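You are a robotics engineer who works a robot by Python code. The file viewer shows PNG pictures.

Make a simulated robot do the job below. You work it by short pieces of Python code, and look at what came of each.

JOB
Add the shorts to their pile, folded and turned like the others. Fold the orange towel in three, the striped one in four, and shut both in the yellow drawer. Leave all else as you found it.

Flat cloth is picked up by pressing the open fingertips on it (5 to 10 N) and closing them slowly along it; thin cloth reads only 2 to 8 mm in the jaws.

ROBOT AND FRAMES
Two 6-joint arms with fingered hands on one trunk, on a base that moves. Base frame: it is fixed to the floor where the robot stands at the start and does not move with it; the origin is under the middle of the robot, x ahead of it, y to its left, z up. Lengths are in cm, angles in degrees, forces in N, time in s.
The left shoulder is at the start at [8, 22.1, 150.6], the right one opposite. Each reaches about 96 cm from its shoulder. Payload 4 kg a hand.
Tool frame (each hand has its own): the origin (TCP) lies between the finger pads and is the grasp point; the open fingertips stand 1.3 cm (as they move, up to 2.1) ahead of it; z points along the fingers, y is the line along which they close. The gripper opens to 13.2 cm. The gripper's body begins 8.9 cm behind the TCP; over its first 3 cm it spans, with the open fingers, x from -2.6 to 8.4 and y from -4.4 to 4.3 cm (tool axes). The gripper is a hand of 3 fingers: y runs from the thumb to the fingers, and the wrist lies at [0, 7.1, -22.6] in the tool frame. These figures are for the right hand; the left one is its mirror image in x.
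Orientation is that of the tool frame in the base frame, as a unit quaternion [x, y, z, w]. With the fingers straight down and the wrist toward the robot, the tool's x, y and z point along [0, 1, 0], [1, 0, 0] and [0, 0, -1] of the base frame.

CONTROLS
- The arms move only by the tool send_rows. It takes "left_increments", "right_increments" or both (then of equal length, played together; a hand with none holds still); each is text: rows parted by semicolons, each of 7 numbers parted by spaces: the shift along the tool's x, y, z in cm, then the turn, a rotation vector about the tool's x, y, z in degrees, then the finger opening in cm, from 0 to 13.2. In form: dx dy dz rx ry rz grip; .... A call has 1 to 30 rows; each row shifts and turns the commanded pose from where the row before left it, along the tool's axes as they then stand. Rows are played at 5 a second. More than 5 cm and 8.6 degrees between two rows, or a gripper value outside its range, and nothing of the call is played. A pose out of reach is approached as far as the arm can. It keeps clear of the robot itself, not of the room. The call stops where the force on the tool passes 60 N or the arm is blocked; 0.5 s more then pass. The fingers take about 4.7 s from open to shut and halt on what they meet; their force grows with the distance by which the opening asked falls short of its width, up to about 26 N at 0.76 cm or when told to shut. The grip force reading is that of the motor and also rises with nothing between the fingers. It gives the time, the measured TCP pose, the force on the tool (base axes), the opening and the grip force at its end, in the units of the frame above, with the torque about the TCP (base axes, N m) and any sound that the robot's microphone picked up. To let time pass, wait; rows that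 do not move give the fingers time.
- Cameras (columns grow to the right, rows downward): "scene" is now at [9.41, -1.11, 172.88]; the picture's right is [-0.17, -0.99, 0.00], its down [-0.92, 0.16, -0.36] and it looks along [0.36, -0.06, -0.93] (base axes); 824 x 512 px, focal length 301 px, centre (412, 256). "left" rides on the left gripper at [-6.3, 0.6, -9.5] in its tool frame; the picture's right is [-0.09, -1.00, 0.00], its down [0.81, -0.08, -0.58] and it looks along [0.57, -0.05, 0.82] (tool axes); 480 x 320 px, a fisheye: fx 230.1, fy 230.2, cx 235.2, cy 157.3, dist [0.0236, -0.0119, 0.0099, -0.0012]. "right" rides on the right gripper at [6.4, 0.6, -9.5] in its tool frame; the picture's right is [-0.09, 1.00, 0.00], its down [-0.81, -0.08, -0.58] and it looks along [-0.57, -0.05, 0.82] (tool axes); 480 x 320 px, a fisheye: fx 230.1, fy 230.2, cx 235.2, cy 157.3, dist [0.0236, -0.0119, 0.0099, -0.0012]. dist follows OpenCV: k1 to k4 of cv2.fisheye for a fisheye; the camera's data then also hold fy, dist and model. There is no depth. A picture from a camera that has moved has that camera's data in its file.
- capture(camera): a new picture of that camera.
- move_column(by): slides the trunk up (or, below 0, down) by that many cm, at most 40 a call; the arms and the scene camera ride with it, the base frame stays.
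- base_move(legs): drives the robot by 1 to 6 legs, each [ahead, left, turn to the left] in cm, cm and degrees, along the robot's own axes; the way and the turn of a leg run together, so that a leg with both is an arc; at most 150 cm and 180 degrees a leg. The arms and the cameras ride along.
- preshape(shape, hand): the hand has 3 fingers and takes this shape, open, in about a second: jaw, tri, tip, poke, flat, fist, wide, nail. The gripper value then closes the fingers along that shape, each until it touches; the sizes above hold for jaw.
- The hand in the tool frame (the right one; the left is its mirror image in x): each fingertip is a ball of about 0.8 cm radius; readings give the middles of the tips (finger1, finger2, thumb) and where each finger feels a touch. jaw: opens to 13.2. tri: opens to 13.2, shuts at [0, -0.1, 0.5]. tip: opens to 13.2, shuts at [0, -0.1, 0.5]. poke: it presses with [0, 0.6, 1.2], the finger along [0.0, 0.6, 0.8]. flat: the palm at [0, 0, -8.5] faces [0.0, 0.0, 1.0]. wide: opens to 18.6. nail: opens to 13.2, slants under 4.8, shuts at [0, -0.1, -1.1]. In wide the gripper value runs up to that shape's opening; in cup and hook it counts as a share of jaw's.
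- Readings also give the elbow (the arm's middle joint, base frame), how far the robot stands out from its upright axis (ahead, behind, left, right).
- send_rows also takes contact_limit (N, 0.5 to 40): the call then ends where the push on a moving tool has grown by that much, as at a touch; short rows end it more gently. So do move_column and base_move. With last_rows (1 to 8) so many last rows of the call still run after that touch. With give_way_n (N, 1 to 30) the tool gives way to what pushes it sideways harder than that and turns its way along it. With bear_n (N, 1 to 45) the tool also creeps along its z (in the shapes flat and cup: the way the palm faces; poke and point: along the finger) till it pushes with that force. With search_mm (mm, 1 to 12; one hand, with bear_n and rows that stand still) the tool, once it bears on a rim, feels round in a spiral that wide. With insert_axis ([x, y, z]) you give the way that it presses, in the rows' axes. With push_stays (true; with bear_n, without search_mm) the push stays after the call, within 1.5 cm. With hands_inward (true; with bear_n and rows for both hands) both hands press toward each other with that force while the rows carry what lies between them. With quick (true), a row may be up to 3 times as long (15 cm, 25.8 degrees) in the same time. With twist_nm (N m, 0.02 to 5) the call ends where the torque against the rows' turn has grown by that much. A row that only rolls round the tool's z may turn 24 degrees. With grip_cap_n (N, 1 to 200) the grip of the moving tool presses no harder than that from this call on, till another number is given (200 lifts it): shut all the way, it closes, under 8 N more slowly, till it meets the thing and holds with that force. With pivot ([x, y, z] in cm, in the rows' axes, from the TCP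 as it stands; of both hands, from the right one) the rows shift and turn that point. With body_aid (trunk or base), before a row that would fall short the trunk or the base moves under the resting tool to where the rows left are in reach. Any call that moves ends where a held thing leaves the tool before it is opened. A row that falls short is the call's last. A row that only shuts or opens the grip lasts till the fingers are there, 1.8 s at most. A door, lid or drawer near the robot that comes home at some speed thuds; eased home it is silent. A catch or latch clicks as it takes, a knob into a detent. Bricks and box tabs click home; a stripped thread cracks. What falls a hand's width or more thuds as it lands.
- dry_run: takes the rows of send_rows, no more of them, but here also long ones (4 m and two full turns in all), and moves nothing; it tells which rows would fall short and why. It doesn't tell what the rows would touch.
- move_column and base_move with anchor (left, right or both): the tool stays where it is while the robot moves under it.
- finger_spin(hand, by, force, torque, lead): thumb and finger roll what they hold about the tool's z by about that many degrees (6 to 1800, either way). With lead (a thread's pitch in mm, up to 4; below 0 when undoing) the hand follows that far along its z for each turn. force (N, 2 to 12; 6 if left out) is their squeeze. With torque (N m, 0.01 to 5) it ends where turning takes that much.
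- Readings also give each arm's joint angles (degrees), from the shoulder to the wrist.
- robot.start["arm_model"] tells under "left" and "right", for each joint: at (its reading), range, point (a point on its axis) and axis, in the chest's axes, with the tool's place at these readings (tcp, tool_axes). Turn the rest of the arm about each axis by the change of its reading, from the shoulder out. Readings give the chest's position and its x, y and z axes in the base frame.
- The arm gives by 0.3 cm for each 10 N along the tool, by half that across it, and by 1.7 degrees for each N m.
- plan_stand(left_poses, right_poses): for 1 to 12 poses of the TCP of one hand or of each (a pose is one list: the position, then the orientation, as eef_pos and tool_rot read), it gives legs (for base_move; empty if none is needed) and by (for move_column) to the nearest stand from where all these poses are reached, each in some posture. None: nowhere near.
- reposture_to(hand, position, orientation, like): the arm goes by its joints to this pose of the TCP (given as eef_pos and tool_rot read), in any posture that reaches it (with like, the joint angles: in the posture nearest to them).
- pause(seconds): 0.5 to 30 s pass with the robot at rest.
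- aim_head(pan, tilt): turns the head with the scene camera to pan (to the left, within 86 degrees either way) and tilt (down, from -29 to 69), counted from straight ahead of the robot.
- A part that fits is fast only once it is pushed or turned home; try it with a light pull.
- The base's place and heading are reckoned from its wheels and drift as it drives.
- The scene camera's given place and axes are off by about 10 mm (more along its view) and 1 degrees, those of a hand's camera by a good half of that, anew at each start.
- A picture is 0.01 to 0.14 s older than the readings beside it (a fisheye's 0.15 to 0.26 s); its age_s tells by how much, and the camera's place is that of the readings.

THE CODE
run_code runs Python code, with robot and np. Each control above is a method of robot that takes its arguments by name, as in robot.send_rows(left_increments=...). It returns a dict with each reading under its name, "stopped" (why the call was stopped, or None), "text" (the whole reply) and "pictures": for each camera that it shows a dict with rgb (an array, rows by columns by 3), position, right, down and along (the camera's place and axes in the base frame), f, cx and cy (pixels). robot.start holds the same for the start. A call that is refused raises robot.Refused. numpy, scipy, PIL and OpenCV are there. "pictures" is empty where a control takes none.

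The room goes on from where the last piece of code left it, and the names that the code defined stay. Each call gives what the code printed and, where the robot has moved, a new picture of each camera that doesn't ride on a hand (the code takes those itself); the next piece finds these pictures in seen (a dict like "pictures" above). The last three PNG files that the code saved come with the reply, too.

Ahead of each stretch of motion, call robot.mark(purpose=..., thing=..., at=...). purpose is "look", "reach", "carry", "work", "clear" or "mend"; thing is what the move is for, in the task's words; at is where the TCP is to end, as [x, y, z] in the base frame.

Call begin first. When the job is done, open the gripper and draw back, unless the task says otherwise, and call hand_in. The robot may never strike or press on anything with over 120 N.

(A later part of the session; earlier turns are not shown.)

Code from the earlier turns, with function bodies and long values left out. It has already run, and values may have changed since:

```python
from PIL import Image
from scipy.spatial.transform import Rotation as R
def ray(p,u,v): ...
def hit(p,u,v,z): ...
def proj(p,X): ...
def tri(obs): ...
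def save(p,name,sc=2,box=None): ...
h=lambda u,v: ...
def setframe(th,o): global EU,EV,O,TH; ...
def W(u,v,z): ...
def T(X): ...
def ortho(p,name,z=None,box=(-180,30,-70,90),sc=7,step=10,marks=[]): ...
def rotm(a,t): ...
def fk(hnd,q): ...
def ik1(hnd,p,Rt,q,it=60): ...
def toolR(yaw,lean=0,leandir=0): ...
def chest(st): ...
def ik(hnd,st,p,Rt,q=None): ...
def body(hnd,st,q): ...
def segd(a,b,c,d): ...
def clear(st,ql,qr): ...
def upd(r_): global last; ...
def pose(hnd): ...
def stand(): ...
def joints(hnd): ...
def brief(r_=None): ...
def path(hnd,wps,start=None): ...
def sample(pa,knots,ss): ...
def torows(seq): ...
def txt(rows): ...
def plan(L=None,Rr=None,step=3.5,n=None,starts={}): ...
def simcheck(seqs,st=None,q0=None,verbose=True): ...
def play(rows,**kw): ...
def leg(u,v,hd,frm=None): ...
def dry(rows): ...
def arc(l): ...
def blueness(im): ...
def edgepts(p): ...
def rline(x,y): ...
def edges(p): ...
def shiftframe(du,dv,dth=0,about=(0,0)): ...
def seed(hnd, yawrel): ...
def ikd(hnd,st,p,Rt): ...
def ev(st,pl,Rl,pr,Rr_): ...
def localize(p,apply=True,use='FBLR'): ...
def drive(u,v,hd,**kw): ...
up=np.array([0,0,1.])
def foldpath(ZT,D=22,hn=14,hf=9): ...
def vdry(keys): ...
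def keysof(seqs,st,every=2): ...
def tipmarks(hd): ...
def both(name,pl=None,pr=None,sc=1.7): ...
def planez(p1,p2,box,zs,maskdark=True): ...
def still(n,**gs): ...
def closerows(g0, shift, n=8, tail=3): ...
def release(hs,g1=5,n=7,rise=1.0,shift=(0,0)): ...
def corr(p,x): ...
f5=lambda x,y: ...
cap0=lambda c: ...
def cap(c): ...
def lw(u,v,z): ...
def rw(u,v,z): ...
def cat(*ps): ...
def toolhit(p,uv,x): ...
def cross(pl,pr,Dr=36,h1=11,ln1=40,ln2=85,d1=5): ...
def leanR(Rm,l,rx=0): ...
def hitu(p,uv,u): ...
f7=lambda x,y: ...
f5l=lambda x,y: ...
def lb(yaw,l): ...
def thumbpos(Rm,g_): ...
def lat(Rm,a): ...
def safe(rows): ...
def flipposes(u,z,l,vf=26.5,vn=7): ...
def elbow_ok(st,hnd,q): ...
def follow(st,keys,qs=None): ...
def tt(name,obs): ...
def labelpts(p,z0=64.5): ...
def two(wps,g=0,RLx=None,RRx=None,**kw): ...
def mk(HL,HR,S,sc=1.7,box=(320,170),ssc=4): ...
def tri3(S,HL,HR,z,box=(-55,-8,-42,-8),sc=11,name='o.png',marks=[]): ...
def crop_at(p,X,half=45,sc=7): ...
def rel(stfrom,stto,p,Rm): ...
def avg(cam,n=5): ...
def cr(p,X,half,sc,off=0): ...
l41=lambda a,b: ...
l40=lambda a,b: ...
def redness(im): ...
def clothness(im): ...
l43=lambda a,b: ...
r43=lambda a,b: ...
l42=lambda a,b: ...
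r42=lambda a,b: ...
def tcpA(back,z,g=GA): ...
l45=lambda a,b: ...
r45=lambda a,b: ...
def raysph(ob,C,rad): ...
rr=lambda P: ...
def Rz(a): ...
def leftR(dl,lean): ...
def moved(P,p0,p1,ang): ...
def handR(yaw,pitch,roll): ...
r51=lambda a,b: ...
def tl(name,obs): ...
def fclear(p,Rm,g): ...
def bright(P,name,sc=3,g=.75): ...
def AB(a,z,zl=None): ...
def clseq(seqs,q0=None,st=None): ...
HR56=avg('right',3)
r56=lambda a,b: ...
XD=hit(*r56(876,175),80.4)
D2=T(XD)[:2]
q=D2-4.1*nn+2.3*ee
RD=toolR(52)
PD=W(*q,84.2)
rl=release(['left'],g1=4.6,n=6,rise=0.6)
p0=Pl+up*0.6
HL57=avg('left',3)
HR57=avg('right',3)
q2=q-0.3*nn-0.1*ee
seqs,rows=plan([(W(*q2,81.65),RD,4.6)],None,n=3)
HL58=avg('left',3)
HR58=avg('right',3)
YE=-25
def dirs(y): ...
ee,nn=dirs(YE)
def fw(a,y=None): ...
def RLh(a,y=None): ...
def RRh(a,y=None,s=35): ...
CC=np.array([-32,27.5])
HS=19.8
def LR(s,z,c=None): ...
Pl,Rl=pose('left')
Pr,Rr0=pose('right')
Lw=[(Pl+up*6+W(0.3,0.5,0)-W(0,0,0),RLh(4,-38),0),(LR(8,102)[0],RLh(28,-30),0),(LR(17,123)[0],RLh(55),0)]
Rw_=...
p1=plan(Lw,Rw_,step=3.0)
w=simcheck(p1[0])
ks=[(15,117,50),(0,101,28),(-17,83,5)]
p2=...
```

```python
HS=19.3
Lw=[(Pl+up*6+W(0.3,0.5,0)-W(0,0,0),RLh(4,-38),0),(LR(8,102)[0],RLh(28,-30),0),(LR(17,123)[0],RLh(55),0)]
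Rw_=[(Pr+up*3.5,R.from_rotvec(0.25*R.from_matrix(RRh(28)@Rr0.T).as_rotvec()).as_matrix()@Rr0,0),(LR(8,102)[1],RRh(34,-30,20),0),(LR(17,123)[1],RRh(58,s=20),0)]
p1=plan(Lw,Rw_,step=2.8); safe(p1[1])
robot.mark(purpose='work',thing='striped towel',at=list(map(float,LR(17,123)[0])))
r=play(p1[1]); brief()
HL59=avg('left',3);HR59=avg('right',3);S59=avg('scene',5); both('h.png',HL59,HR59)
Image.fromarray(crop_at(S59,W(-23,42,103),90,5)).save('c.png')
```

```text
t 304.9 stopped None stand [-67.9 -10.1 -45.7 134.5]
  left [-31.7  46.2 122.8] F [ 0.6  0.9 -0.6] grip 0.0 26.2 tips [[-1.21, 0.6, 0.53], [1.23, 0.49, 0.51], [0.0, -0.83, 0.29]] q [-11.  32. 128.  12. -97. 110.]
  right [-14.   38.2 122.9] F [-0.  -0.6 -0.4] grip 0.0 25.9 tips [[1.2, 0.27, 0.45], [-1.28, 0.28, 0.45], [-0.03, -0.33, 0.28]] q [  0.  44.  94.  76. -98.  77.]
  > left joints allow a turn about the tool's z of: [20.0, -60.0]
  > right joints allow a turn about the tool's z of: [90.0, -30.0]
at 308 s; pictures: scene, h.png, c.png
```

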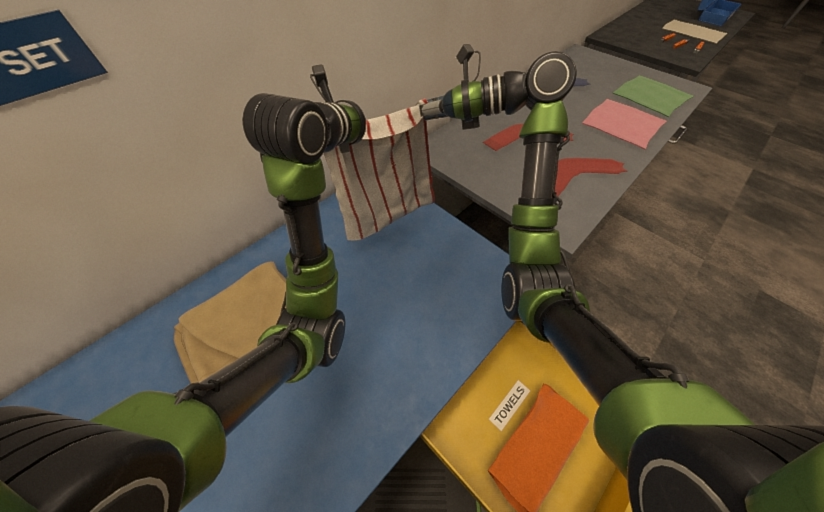

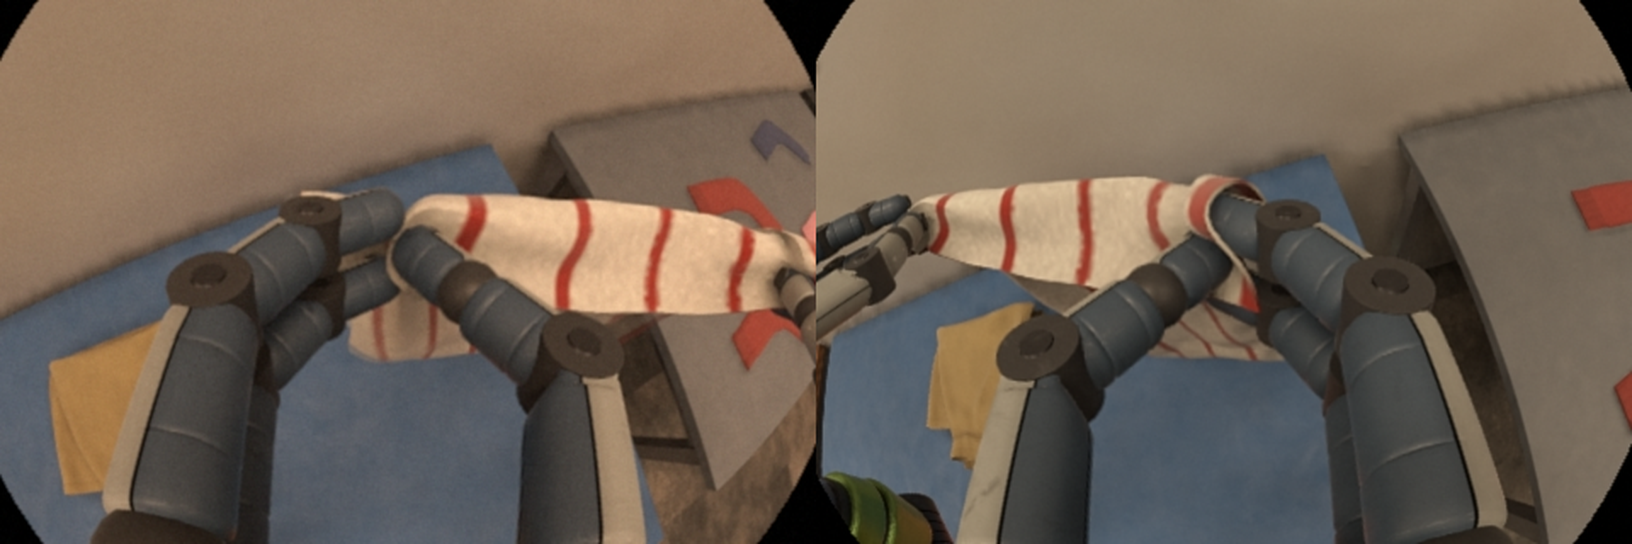

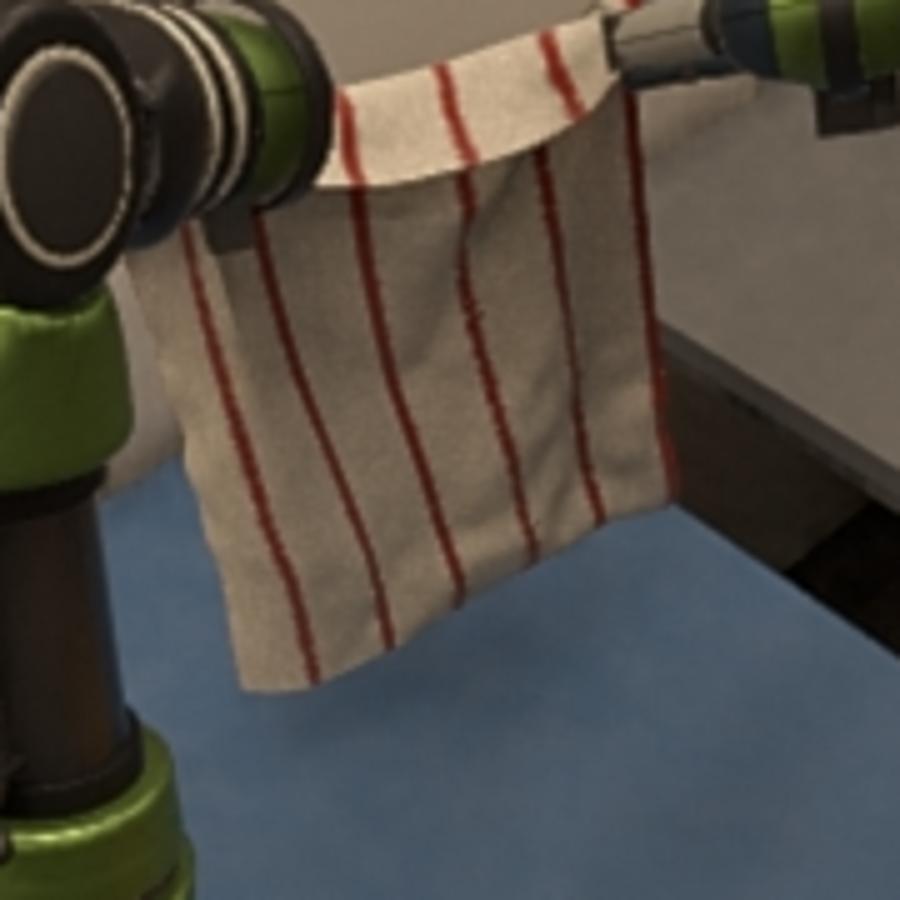

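```python
c59=cr(S59,W(-23,42,103),90,5); l59=lambda a,b:(HL59,a/1.7-.2,b/1.7-.2); r59=lambda a,b:(HR59,(a-816)/1.7-.2,b/1.7-.2)
tt('C',[c59(243,690),l59(352,349)])
tt('s6',[c59(316,683),l59(384,360)])
tt('s5',[c59(391,649),l59(430,357)])
m=T((pose('left')[0]+pose('right')[0])/2)[:2]
for q_ in((243,690),(460,603),(680,500)):
    o=np.array(S59['position']);d=ray(*c59(*q_)); ew=W(*ee,0)-W(0,0,0)
    s=((W(*(m+2*ee),0)-o)@ew)/(d@ew); print(np.round(T(o+d*s),1))
```

```text
C [-34.1  49.5  86.6] [array([ 0.9, -0.1]), array([-1.3, -0.2])]
s6 [-30.9  46.9  86.8] [array([ 0.4, -0.1]), array([-0.6, -0.1])]
s5 [-26.   45.3  87.2] [array([ 1.3, -0.5]), array([-2. , -0.1])]
[-34.3  49.7  86.6]
[-21.9  44.   88.9]
[-9.2 38.  92.6]
at 308 s; pictures: none, as the robot has not moved
```

```python
save(HR59,'r.png',8,(170,160,300,225))
for q_ in((391,649),(460,603),(533,563),(602,524),(680,500)):
    print(q_,[(z,np.round(T(hit(*c59(*q_),z))[:2],1),np.round((proj(HR59,hit(*c59(*q_),z))-[170,160])*8)) for z in(87,89,91)])
```

```text
(391, 649) [(87, array([-26.3,  45.5]), array([388., 372.])), (89, array([-27.2,  44.2]), array([336., 416.])), (91, array([-28.2,  42.8]), array([280., 462.]))]
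(460, 603) [(87, array([-20.9,  45.2]), array([583., 334.])), (89, array([-22. ,  43.9]), array([533., 379.])), (91, array([-23.1,  42.5]), array([478., 428.]))]
(533, 563) [(87, array([-15.4,  44.4]), array([794., 312.])), (89, array([-16.7,  43.1]), array([746., 358.])), (91, array([-17.9,  41.7]), array([693., 409.]))]
(602, 524) [(87, array([-10. ,  43.6]), array([1008.,  283.])), (89, array([-11.4,  42.3]), array([965., 330.])), (91, array([-12.8,  41. ]), array([916., 381.]))]
(680, 500) [(87, array([-4.9, 41.5]), array([1224.,  305.])), (89, array([-6.4, 40.2]), array([1186.,  354.])), (91, array([-8., 39.]), array([1142.,  408.]))]
at 308 s; pictures: r.png
```

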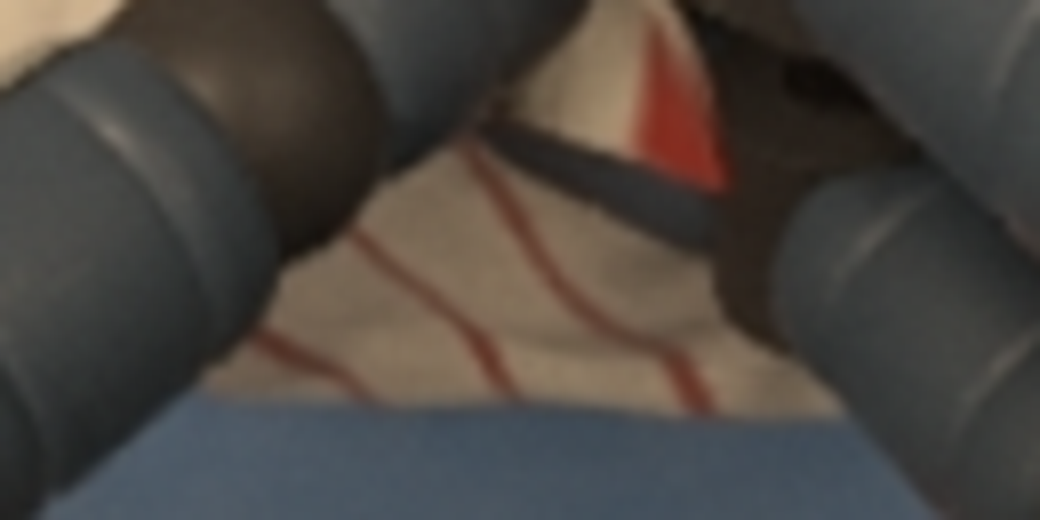

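```python
YE=-35; ee,nn=dirs(YE); CC=np.array([-27,33.])
def LR2(s,zl,zr,c=None,hs=HS,off=-2):
    m=(CC if c is None else c)+s*ee+off*nn; h=np.sqrt(hs**2-(zl-zr)**2)/2
    return W(*(m+h*nn),zl),W(*(m-h*nn),zr)
def kp(ks,**kw):
    return plan([(LR2(s,zl,zr)[0],RLh(al),0) for s,zl,zr,al,ar,sr in ks],[(LR2(s,zl,zr)[1],RRh(ar,s=sr),0) for s,zl,zr,al,ar,sr in ks],**kw)
p1=kp([(-12,119.5,116,52,52,18)],step=2.2); w=simcheck(p1[0])
p2=kp([(-10.5,117,113.7,48,48,18),(0,107,104.3,35,36,20),(9,98.5,96.5,24,26,22)],step=2.2,starts={k:p1[0][k][-1] for k in p1[0]}); w2=simcheck(p2[0],q0=w[4])
p3=kp([(6,97.5,96,22,24,22),(-1,90.5,90,14,18,22),(-8,82.5,83,4,12,22)],step=2.2,starts={k:p2[0][k][-1] for k in p1[0]}); w3=simcheck(p3[0],q0=w2[4])
vdry(keysof(cat(p1,p2,p3)[0],stand(),2))
```

```text
sim: n 13 err 7.6 clear 10.4 elbowz 98.7 jump 5 {'left': array([ -29.,   16.,  146.,    6., -111.,  116.]), 'right': array([  10.,   12.,  142.,   77., -105.,   97.])}
sim: n 15 err 7.6 clear 10.4 elbowz 98.7 jump 6 {'left': array([ -6.,  25., 101.,  32., -91., 109.]), 'right': array([  2.,  34.,  75.,  66., -97.,  79.])}
sim: n 12 err 0.0 clear 12.3 elbowz 97.4 jump 4 {'left': array([-10.,   4., 105.,  36., -89., 115.]), 'right': array([   5.,   11.,   89.,   64., -103.,   81.])}
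dry: left hand would fall short: row 6, 7 (row 6: joint 3 at its end (1 is at the shoulder); short by 3.7 cm and 2.0 degrees; another posture of the arm reaches the last pose; with body_aid the robot looks for a place from which the rows are in reach)
at 308 s; pictures: scene
```

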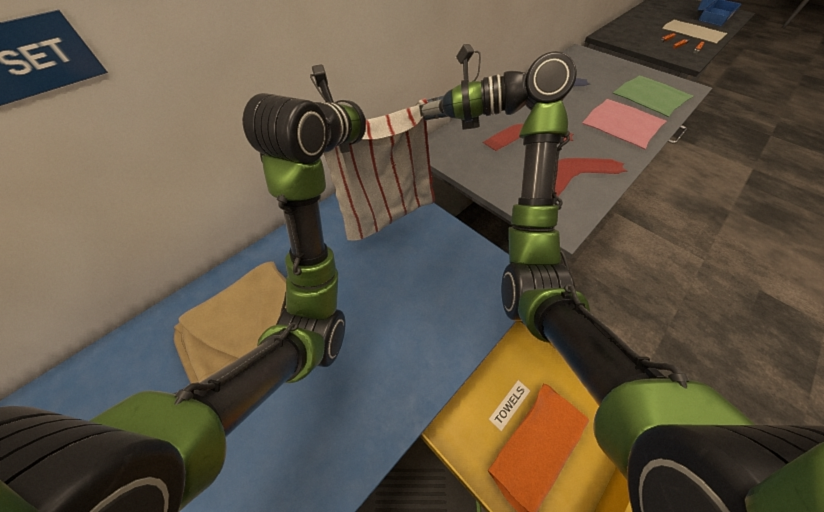

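```python
CC=np.array([-24.5,40.])
p1=kp([(-12,119.5,116,52,52,18)],step=2.2); w=simcheck(p1[0])
p2=kp([(-10.5,117,113.7,49,49,18),(0,107,104.3,38,40,20),(9,98.5,96.5,28,32,22)],step=2.2,starts={k:p1[0][k][-1] for k in p1[0]}); w2=simcheck(p2[0],q0=w[4])
p3=kp([(6,97.5,96,24,28,22),(-1,90.5,90,14,20,22),(-8,82.5,83,4,12,22)],step=2.2,starts={k:p2[0][k][-1] for k in p1[0]}); w3=simcheck(p3[0],q0=w2[4])
vdry(keysof(cat(p1,p2,p3)[0],stand(),2))
mL=CC+7*ee;mR=CC-7*ee
print(ev(stand(),W(*mL,81.4),RLh(0),W(*mR,81.4),RRh(0,s=0)))
```

```text
sim: n 10 err 1.1 clear 12.0 elbowz 100.3 jump 5 {'left': array([ -16.,   20.,  146.,   18., -107.,  113.]), 'right': array([   3.,   19.,  131.,   70., -100.,   93.])}
sim: n 15 err 1.1 clear 12.0 elbowz 100.0 jump 7 {'left': array([ -3.,  31.,  89.,  33., -85., 101.]), 'right': array([ -1.,  43.,  57.,  66., -88.,  67.])}
sim: n 12 err 0.0 clear 12.3 elbowz 98.9 jump 4 {'left': array([ -5.,  13.,  93.,  37., -90., 110.]), 'right': array([  1.,  21.,  74.,  63., -97.,  79.])}
dry: left hand would fall short: row 6 (row 6: joint 3 at its end (1 is at the shoulder); short by 0.7 cm and 0.0 degrees; another posture of the arm reaches the last pose; with body_aid the robot looks for a place from which the rows are in reach)
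[  0.    0.    2.3 103.8  28.9  67.1 -70.6 -89.1]
at 308 s; pictures: scene
```

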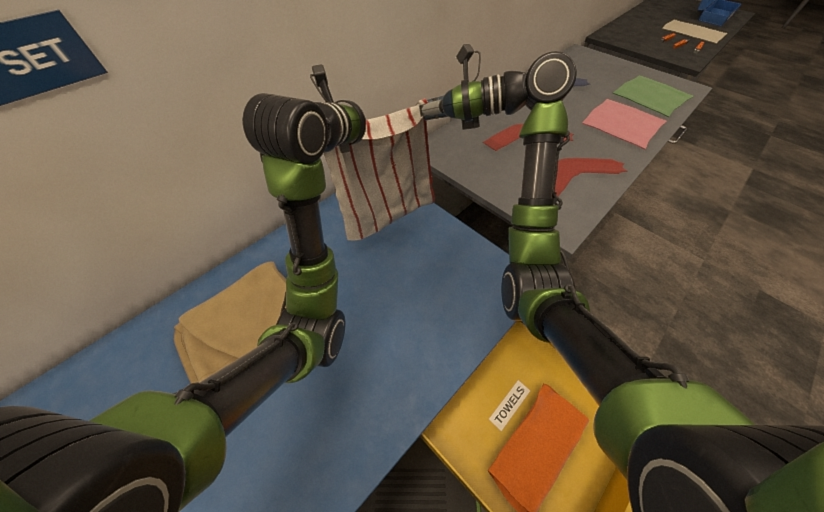

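```python
p1=kp([(-11.5,118.3,114.8,49,49,18)],step=2.0); w=simcheck(p1[0]); safe(p1[1])
robot.mark(purpose='work',thing='striped towel',at=list(map(float,LR2(-11.5,118.3,114.8)[0])))
r=play(p1[1]); brief()
HL60=avg('left',3);HR60=avg('right',3);S60=avg('scene',5); both('h.png',HL60,HR60)
Image.fromarray(crop_at(S60,W(-30,32,98),90,5)).save('c.png')
```

```text
sim: n 11 err 0.0 clear 12.2 elbowz 100.5 jump 4 {'left': array([ -15.,   21.,  146.,   20., -107.,  114.]), 'right': array([   3.,   19.,  128.,   70., -101.,   94.])}
t 310.7 stopped None stand [-68.  -10.2 -45.7 134.5]
  left [-37.3  34.9 118.2] F [0.9 1.3 0.1] grip 0.0 26.0 tips [[-1.21, 0.6, 0.53], [1.23, 0.49, 0.51], [0.0, -0.83, 0.29]] q [ -15.   21.  146.   20. -107.  114.]
  right [-21.6  23.9 114.8] F [ 1.3 -0.3  0. ] grip 0.0 25.8 tips [[1.15, 0.3, 0.59], [-1.28, 0.28, 0.45], [-0.03, -0.33, 0.28]] q [   3.   20.  129.   70. -102.   94.]
  > left joints allow a turn about the tool's z of: [10.0, -10.0]
  > right joints allow a turn about the tool's z of: [80.0, -20.0]
at 316 s; pictures: scene, h.png, c.png
```

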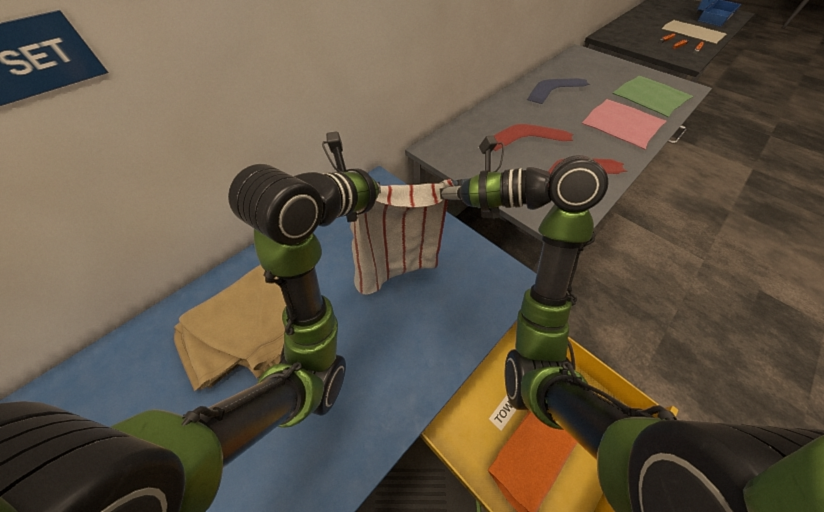

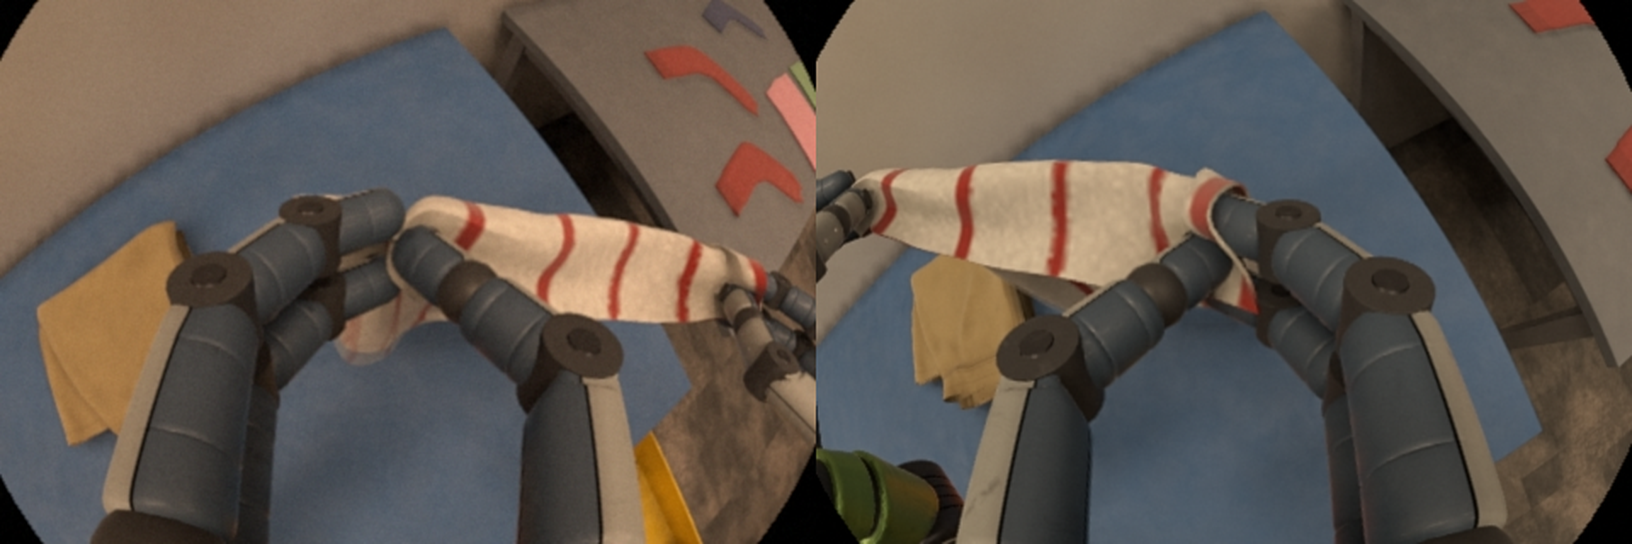

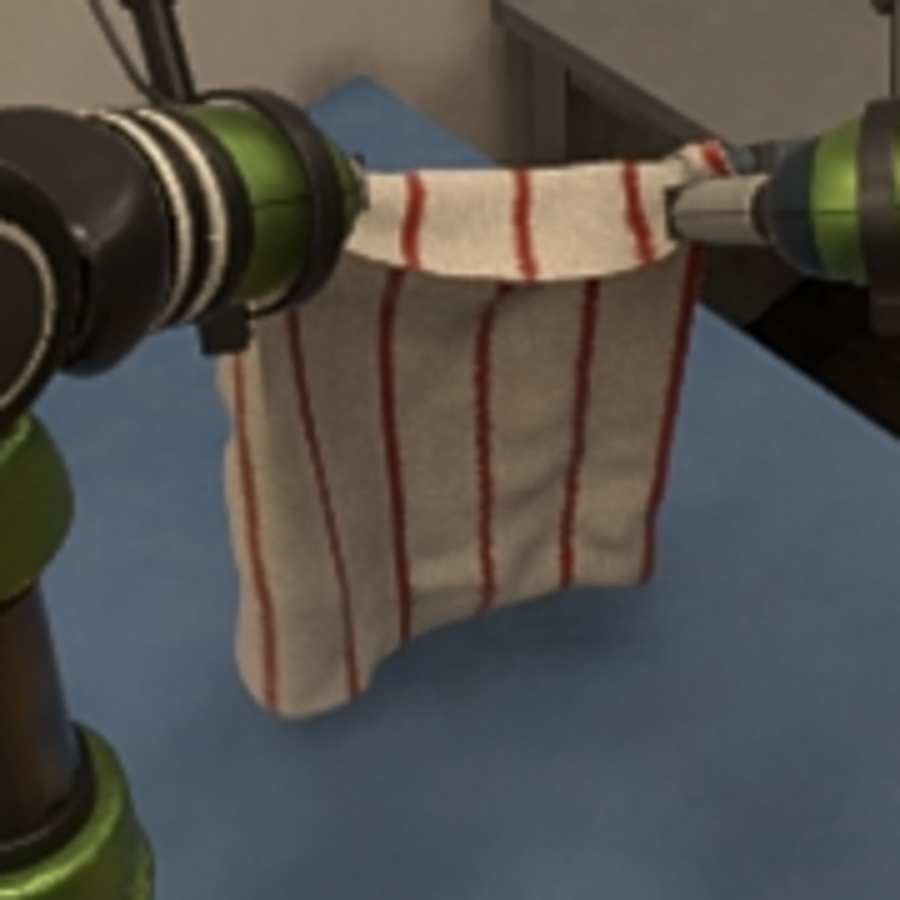

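```python
p2=kp([(-9,116.6,114.2,48,48,18),(-4,112,110.2,43,44,19),(2,106,104.6,36,39,20),(9.5,98.5,97.5,28,32,22)],step=2.0); w2=simcheck(p2[0]); safe(p2[1])
robot.mark(purpose='work',thing='striped towel',at=list(map(float,LR2(9.5,98.5,97.5)[0])))
r=play(p2[1]); brief()
HL61=avg('left',3);HR61=avg('right',3);S61=avg('scene',5); both('h.png',HL61,HR61)
Image.fromarray(crop_at(S61,W(-25,40,88),70,7)).save('c.png')
ortho(S61,'o.png',z=80.3,box=(-50,0,15,65),sc=16,step=5)
```

```text
sim: n 16 err 0.0 clear 12.3 elbowz 100.5 jump 7 {'left': array([ -2.,  32.,  88.,  33., -85., 100.]), 'right': array([ -1.,  44.,  56.,  66., -89.,  67.])}
t 321.2 stopped None stand [-67.9 -10.  -45.7 134.5]
  left [-25.3  52.2  98.5] F [ 0.1 -0.1 -0.4] grip 0.0 25.8 tips [[-1.21, 0.6, 0.53], [1.23, 0.49, 0.51], [0.0, -0.83, 0.29]] q [ -2.  32.  89.  33. -85. 101.]
  right [-9.6 41.1 97.5] F [-0.7 -0.4  0.7] grip 0.0 25.5 tips [[1.18, 0.38, 0.66], [-1.18, -0.01, 0.37], [-0.03, -0.33, 0.28]] q [ -1.  44.  58.  66. -89.  68.]
  > left joints allow a turn about the tool's z of: [50.0, -60.0]
  > right joints allow a turn about the tool's z of: [90.0, -250.0]
at 322 s; pictures: scene, h.png, c.png, o.png
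```

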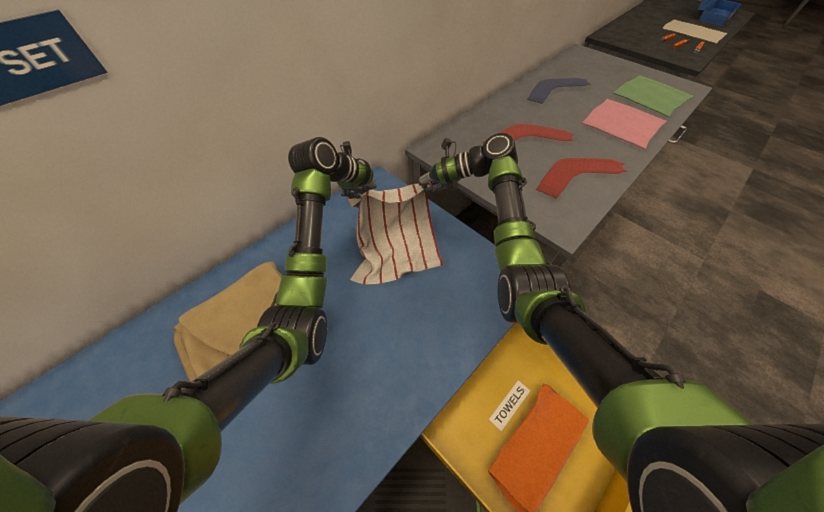

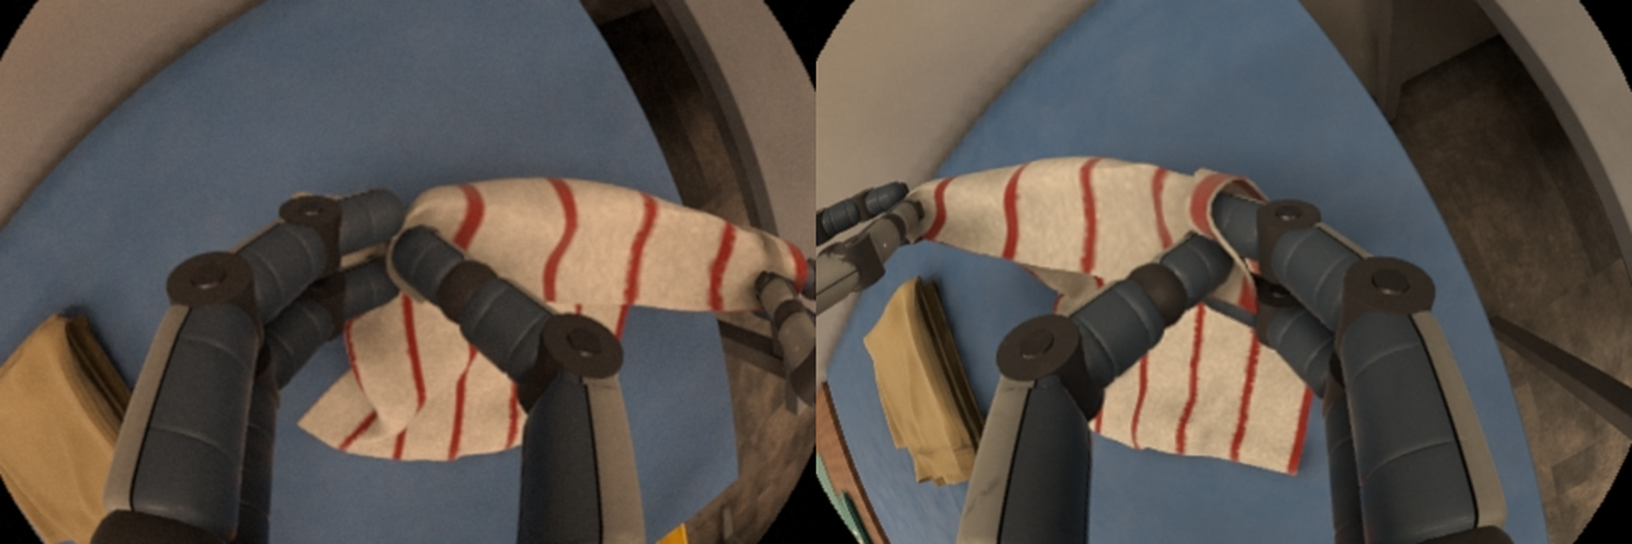

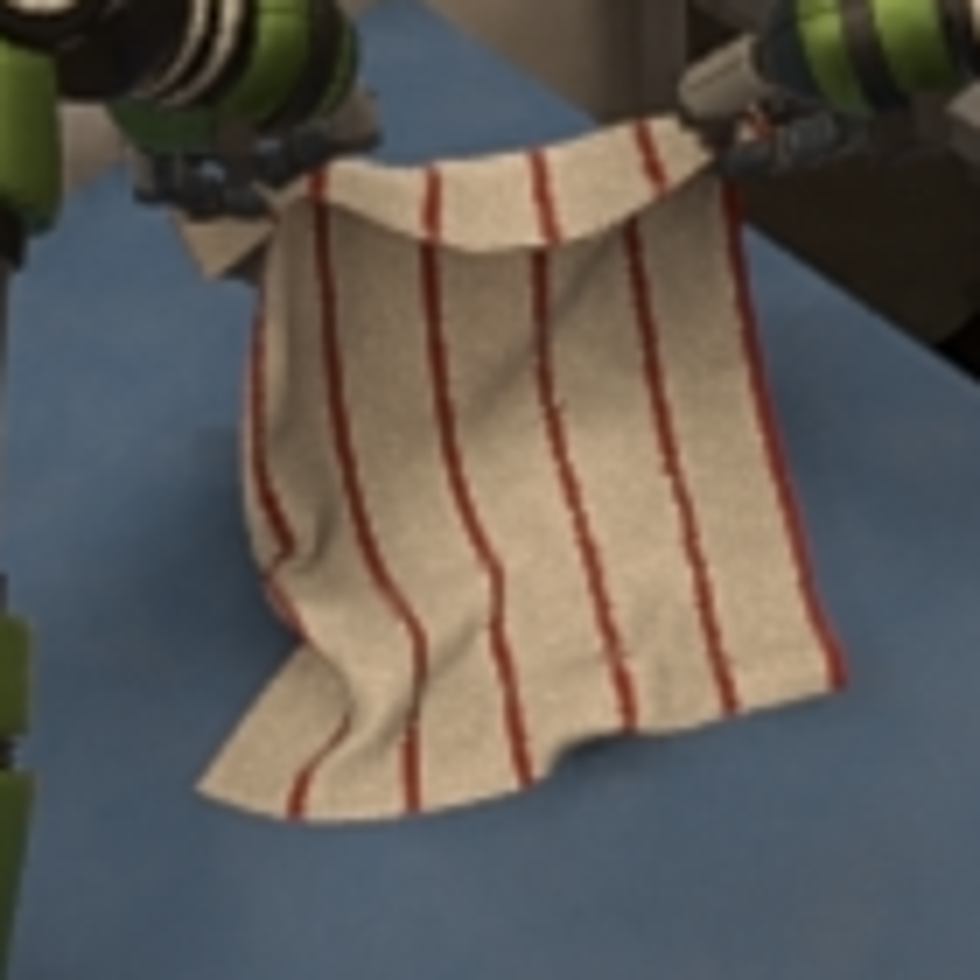

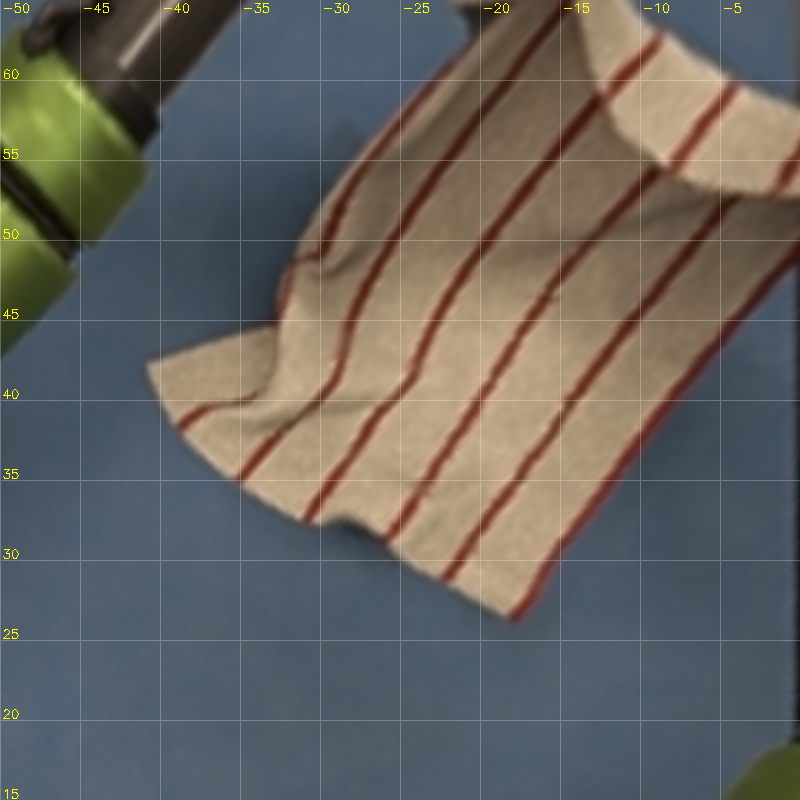

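```python
p1=kp([(9,108,108,40,43,20),(7.5,119.3,119.3,52,55,20)],step=2.6); w=simcheck(p1[0])
p2=kp([(4.5,117.5,117,50,52,20),(-2,111.5,110.5,44,46,20),(-15,98,97.5,30,36,18),(-29,83,83.2,10,26,16)],step=2.4,starts={k:p1[0][k][-1] for k in p1[0]}); w2=simcheck(p2[0],q0=w[4])
vdry(keysof(cat(p1,p2)[0],stand(),2)); safe(p1[1])
robot.mark(purpose='mend',thing='striped towel',at=list(map(float,LR2(7.5,119.3,119.3)[0])))
r=play(p1[1]); brief()
S62=avg('scene',4)
Image.fromarray(crop_at(S62,W(-20,46,100),80,6)).save('c.png')
```

```text
sim: n 10 err 0.0 clear 12.2 elbowz 104.4 jump 5 {'left': array([ -5.,  35., 114.,  27., -91., 101.]), 'right': array([ -1.,  42.,  91.,  68., -91.,  77.])}
sim: n 23 err 0.0 clear 12.3 elbowz 96.8 jump 3 {'left': array([-20., -20., 128.,  30., -80., 119.]), 'right': array([  8., -18., 120.,  61., -98.,  69.])}
dry: every row is in reach
t 325.0 stopped None stand [-67.9 -10.1 -45.7 134.5]
  left [-26.5  50.5 119.3] F [ 0.4  0.9 -0.3] grip 0.0 26.1 tips [[-1.21, 0.6, 0.53], [1.23, 0.49, 0.51], [0.0, -0.83, 0.29]] q [ -5.  35. 114.  27. -91. 101.]
  right [-10.6  39.5 119.4] F [-0.1 -0.8  0.2] grip 0.0 25.8 tips [[1.2, 0.32, 0.44], [-1.16, 0.14, 0.45], [-0.03, -0.33, 0.28]] q [ -1.  42.  92.  68. -91.  77.]
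  > left joints allow a turn about the tool's z of: [30.0, -70.0]
  > right joints allow a turn about the tool's z of: [90.0, -40.0]
at 327 s; pictures: scene, c.png
```

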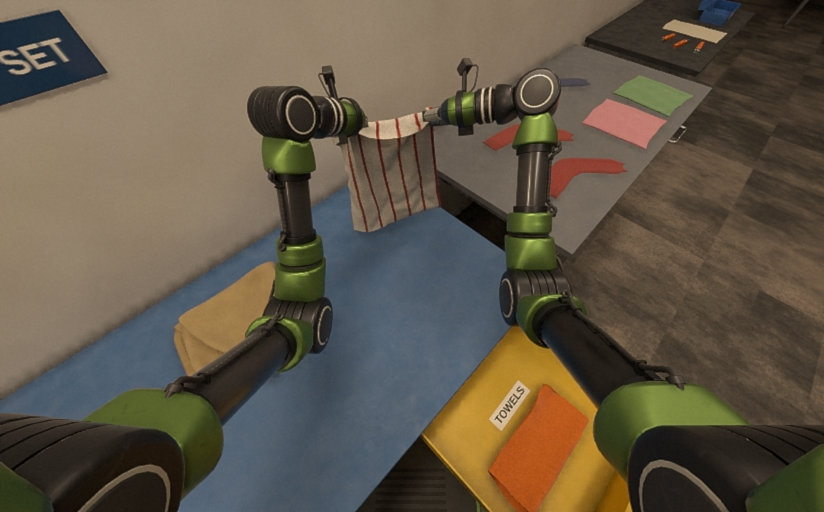

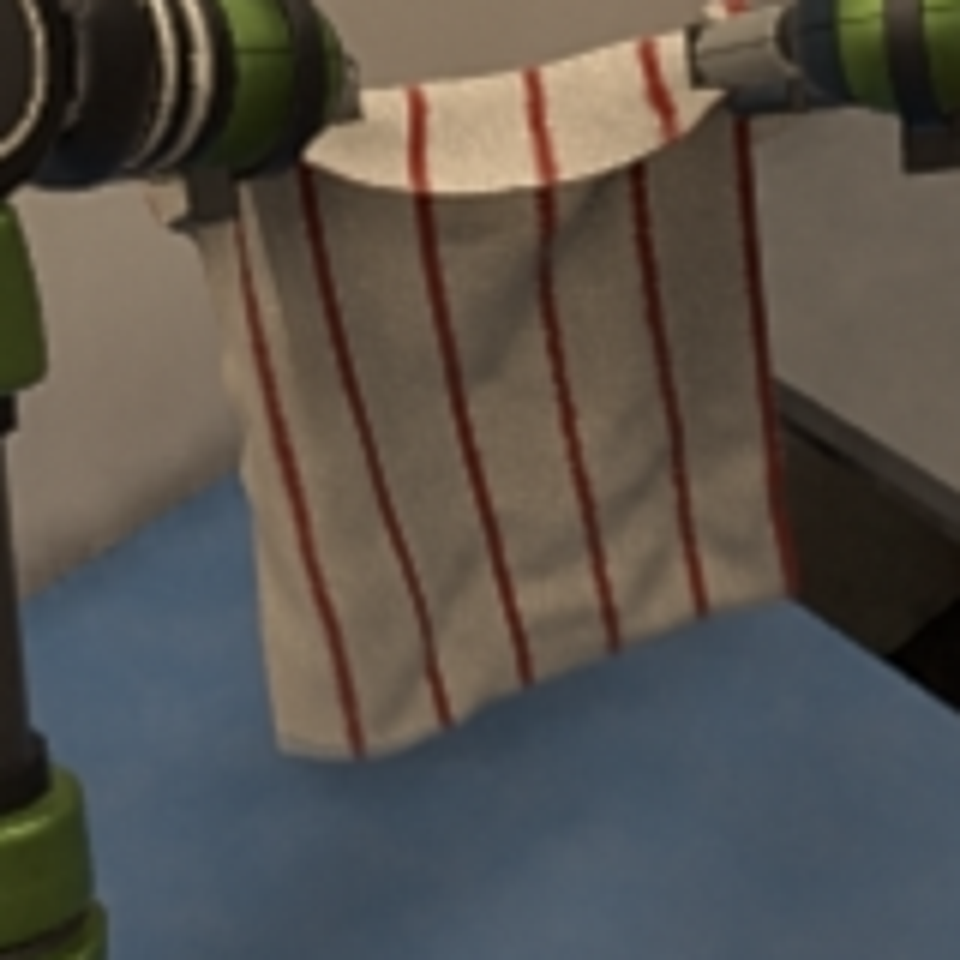

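```python
CC=np.array([-25.3,40.6])
p2=kp([(4.3,117.3,117.3,50,52,20),(-2.5,111.3,111,44,46,20),(-15.5,98,97.6,30,36,18),(-29.5,82.8,83.0,10,26,16)],step=2.2); w2=simcheck(p2[0]); safe(p2[1])
robot.mark(purpose='carry',thing='striped towel',at=list(map(float,LR2(-29.5,82.8,83)[0])))
r=play(p2[1]); brief()
HL63=avg('left',3);HR63=avg('right',3);S63=avg('scene',5); both('h.png',HL63,HR63)
ortho(S63,'o.png',z=80.3,box=(-62,2,-2,62),sc=14,step=5)
```

```text
sim: n 25 err 0.0 clear 12.3 elbowz 96.8 jump 3 {'left': array([-18., -21., 129.,  30., -80., 117.]), 'right': array([  6., -19., 120.,  60., -96.,  69.])}
t 332.8 stopped None stand [-68.2 -10.3 -45.7 134.5]
  left [-48.6  20.8  82.9] F [ 0.6  0.4 -0.2] grip 0.0 26.1 tips [[-1.21, 0.6, 0.53], [1.23, 0.49, 0.51], [-0.02, -0.65, 0.23]] q [-18. -21. 129.  30. -80. 117.]
  right [-32.8   9.7  83. ] F [-0.1  0.4  0.3] grip 0.0 26.3 tips [[1.2, 0.41, 0.61], [-1.16, 0.14, 0.45], [-0.03, -0.33, 0.28]] q [  6. -19. 121.  60. -96.  69.]
  > left joints allow a turn about the tool's z of: [50.0, -40.0]
  > right joints allow a turn about the tool's z of: [90.0, -30.0]
at 333 s; pictures: scene, h.png, o.png
```

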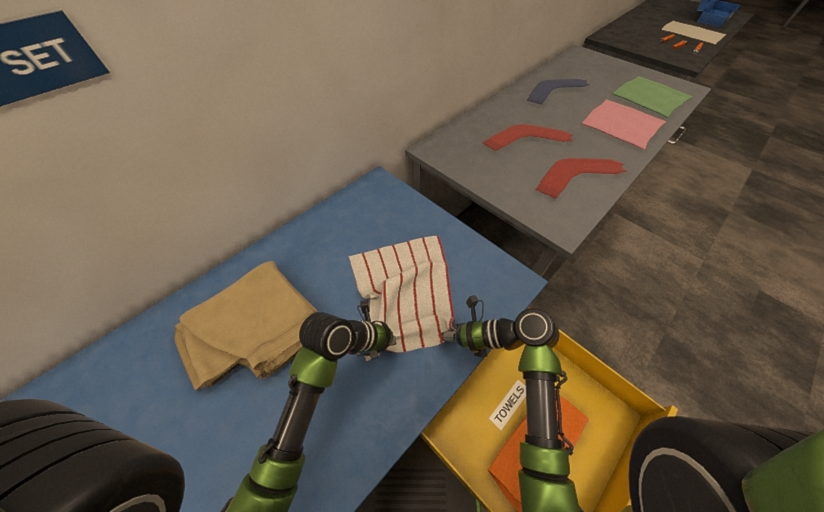

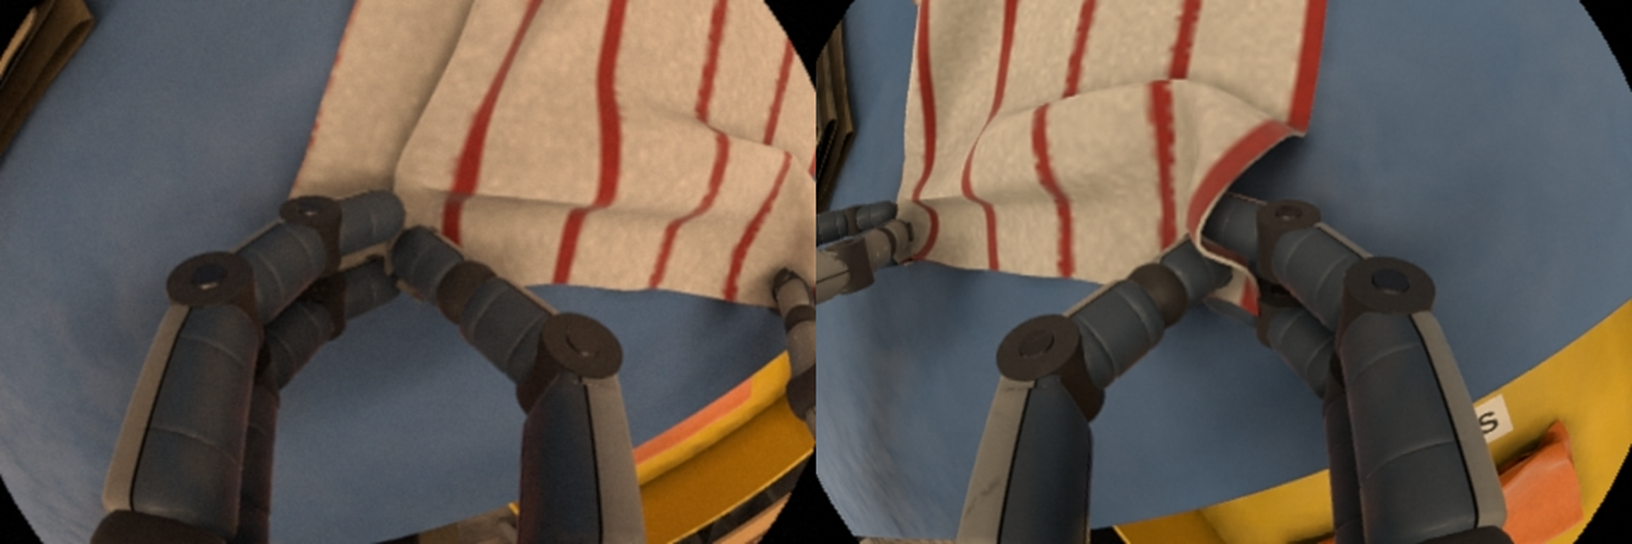

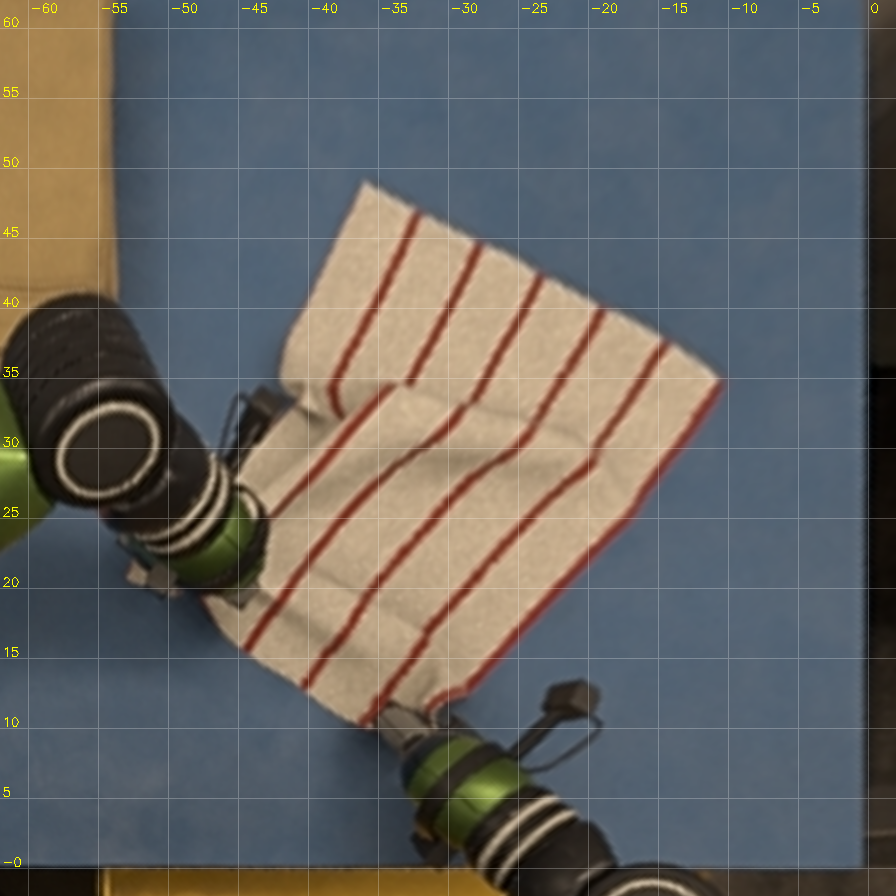

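```python
dv=W(-3.9,-4.4,0)-W(0,0,0)
Pl,Rl=pose('left');Pr,Rr0=pose('right')
pl1=Pl+dv;pl1[2]=81.8; pr1=Pr+dv;pr1[2]=82.5
seqs,rows=plan([(pl1,RLh(2),0)],[(pr1,RRh(22,s=16),0)],step=1.3); simcheck(seqs); safe(rows)
robot.mark(purpose='work',thing='striped towel',at=list(map(float,pl1)))
r=play(rows); brief()
S64=avg('scene',4); ortho(S64,'o.png',z=80.3,box=(-62,2,-2,62),sc=14,step=5); both('h.png')
```

```text
sim: n 6 err 0.0 clear 12.3 elbowz 97.8 jump 2 {'left': array([-20., -26., 131.,  33., -82., 122.]), 'right': array([  8., -27., 125.,  60., -99.,  69.])}
t 335.0 stopped None stand [-68.2 -10.4 -45.7 134.5]
  left [-52.6  16.3  81.8] F [0.2 0.2 0.4] grip 0.0 25.9 tips [[-1.21, 0.6, 0.53], [1.23, 0.49, 0.51], [-0.02, -0.65, 0.23]] q [-20. -26. 131.  33. -82. 122.]
  right [-36.6   5.3  82.5] F [0.4 0.8 0. ] grip 0.0 26.2 tips [[1.2, 0.41, 0.61], [-1.16, 0.14, 0.45], [-0.03, -0.33, 0.28]] q [  8. -27. 126.  60. -98.  69.]
  > left joints allow a turn about the tool's z of: [40.0, -40.0]
  > right joints allow a turn about the tool's z of: [80.0, -30.0]
at 335 s; pictures: scene, o.png, h.png
```

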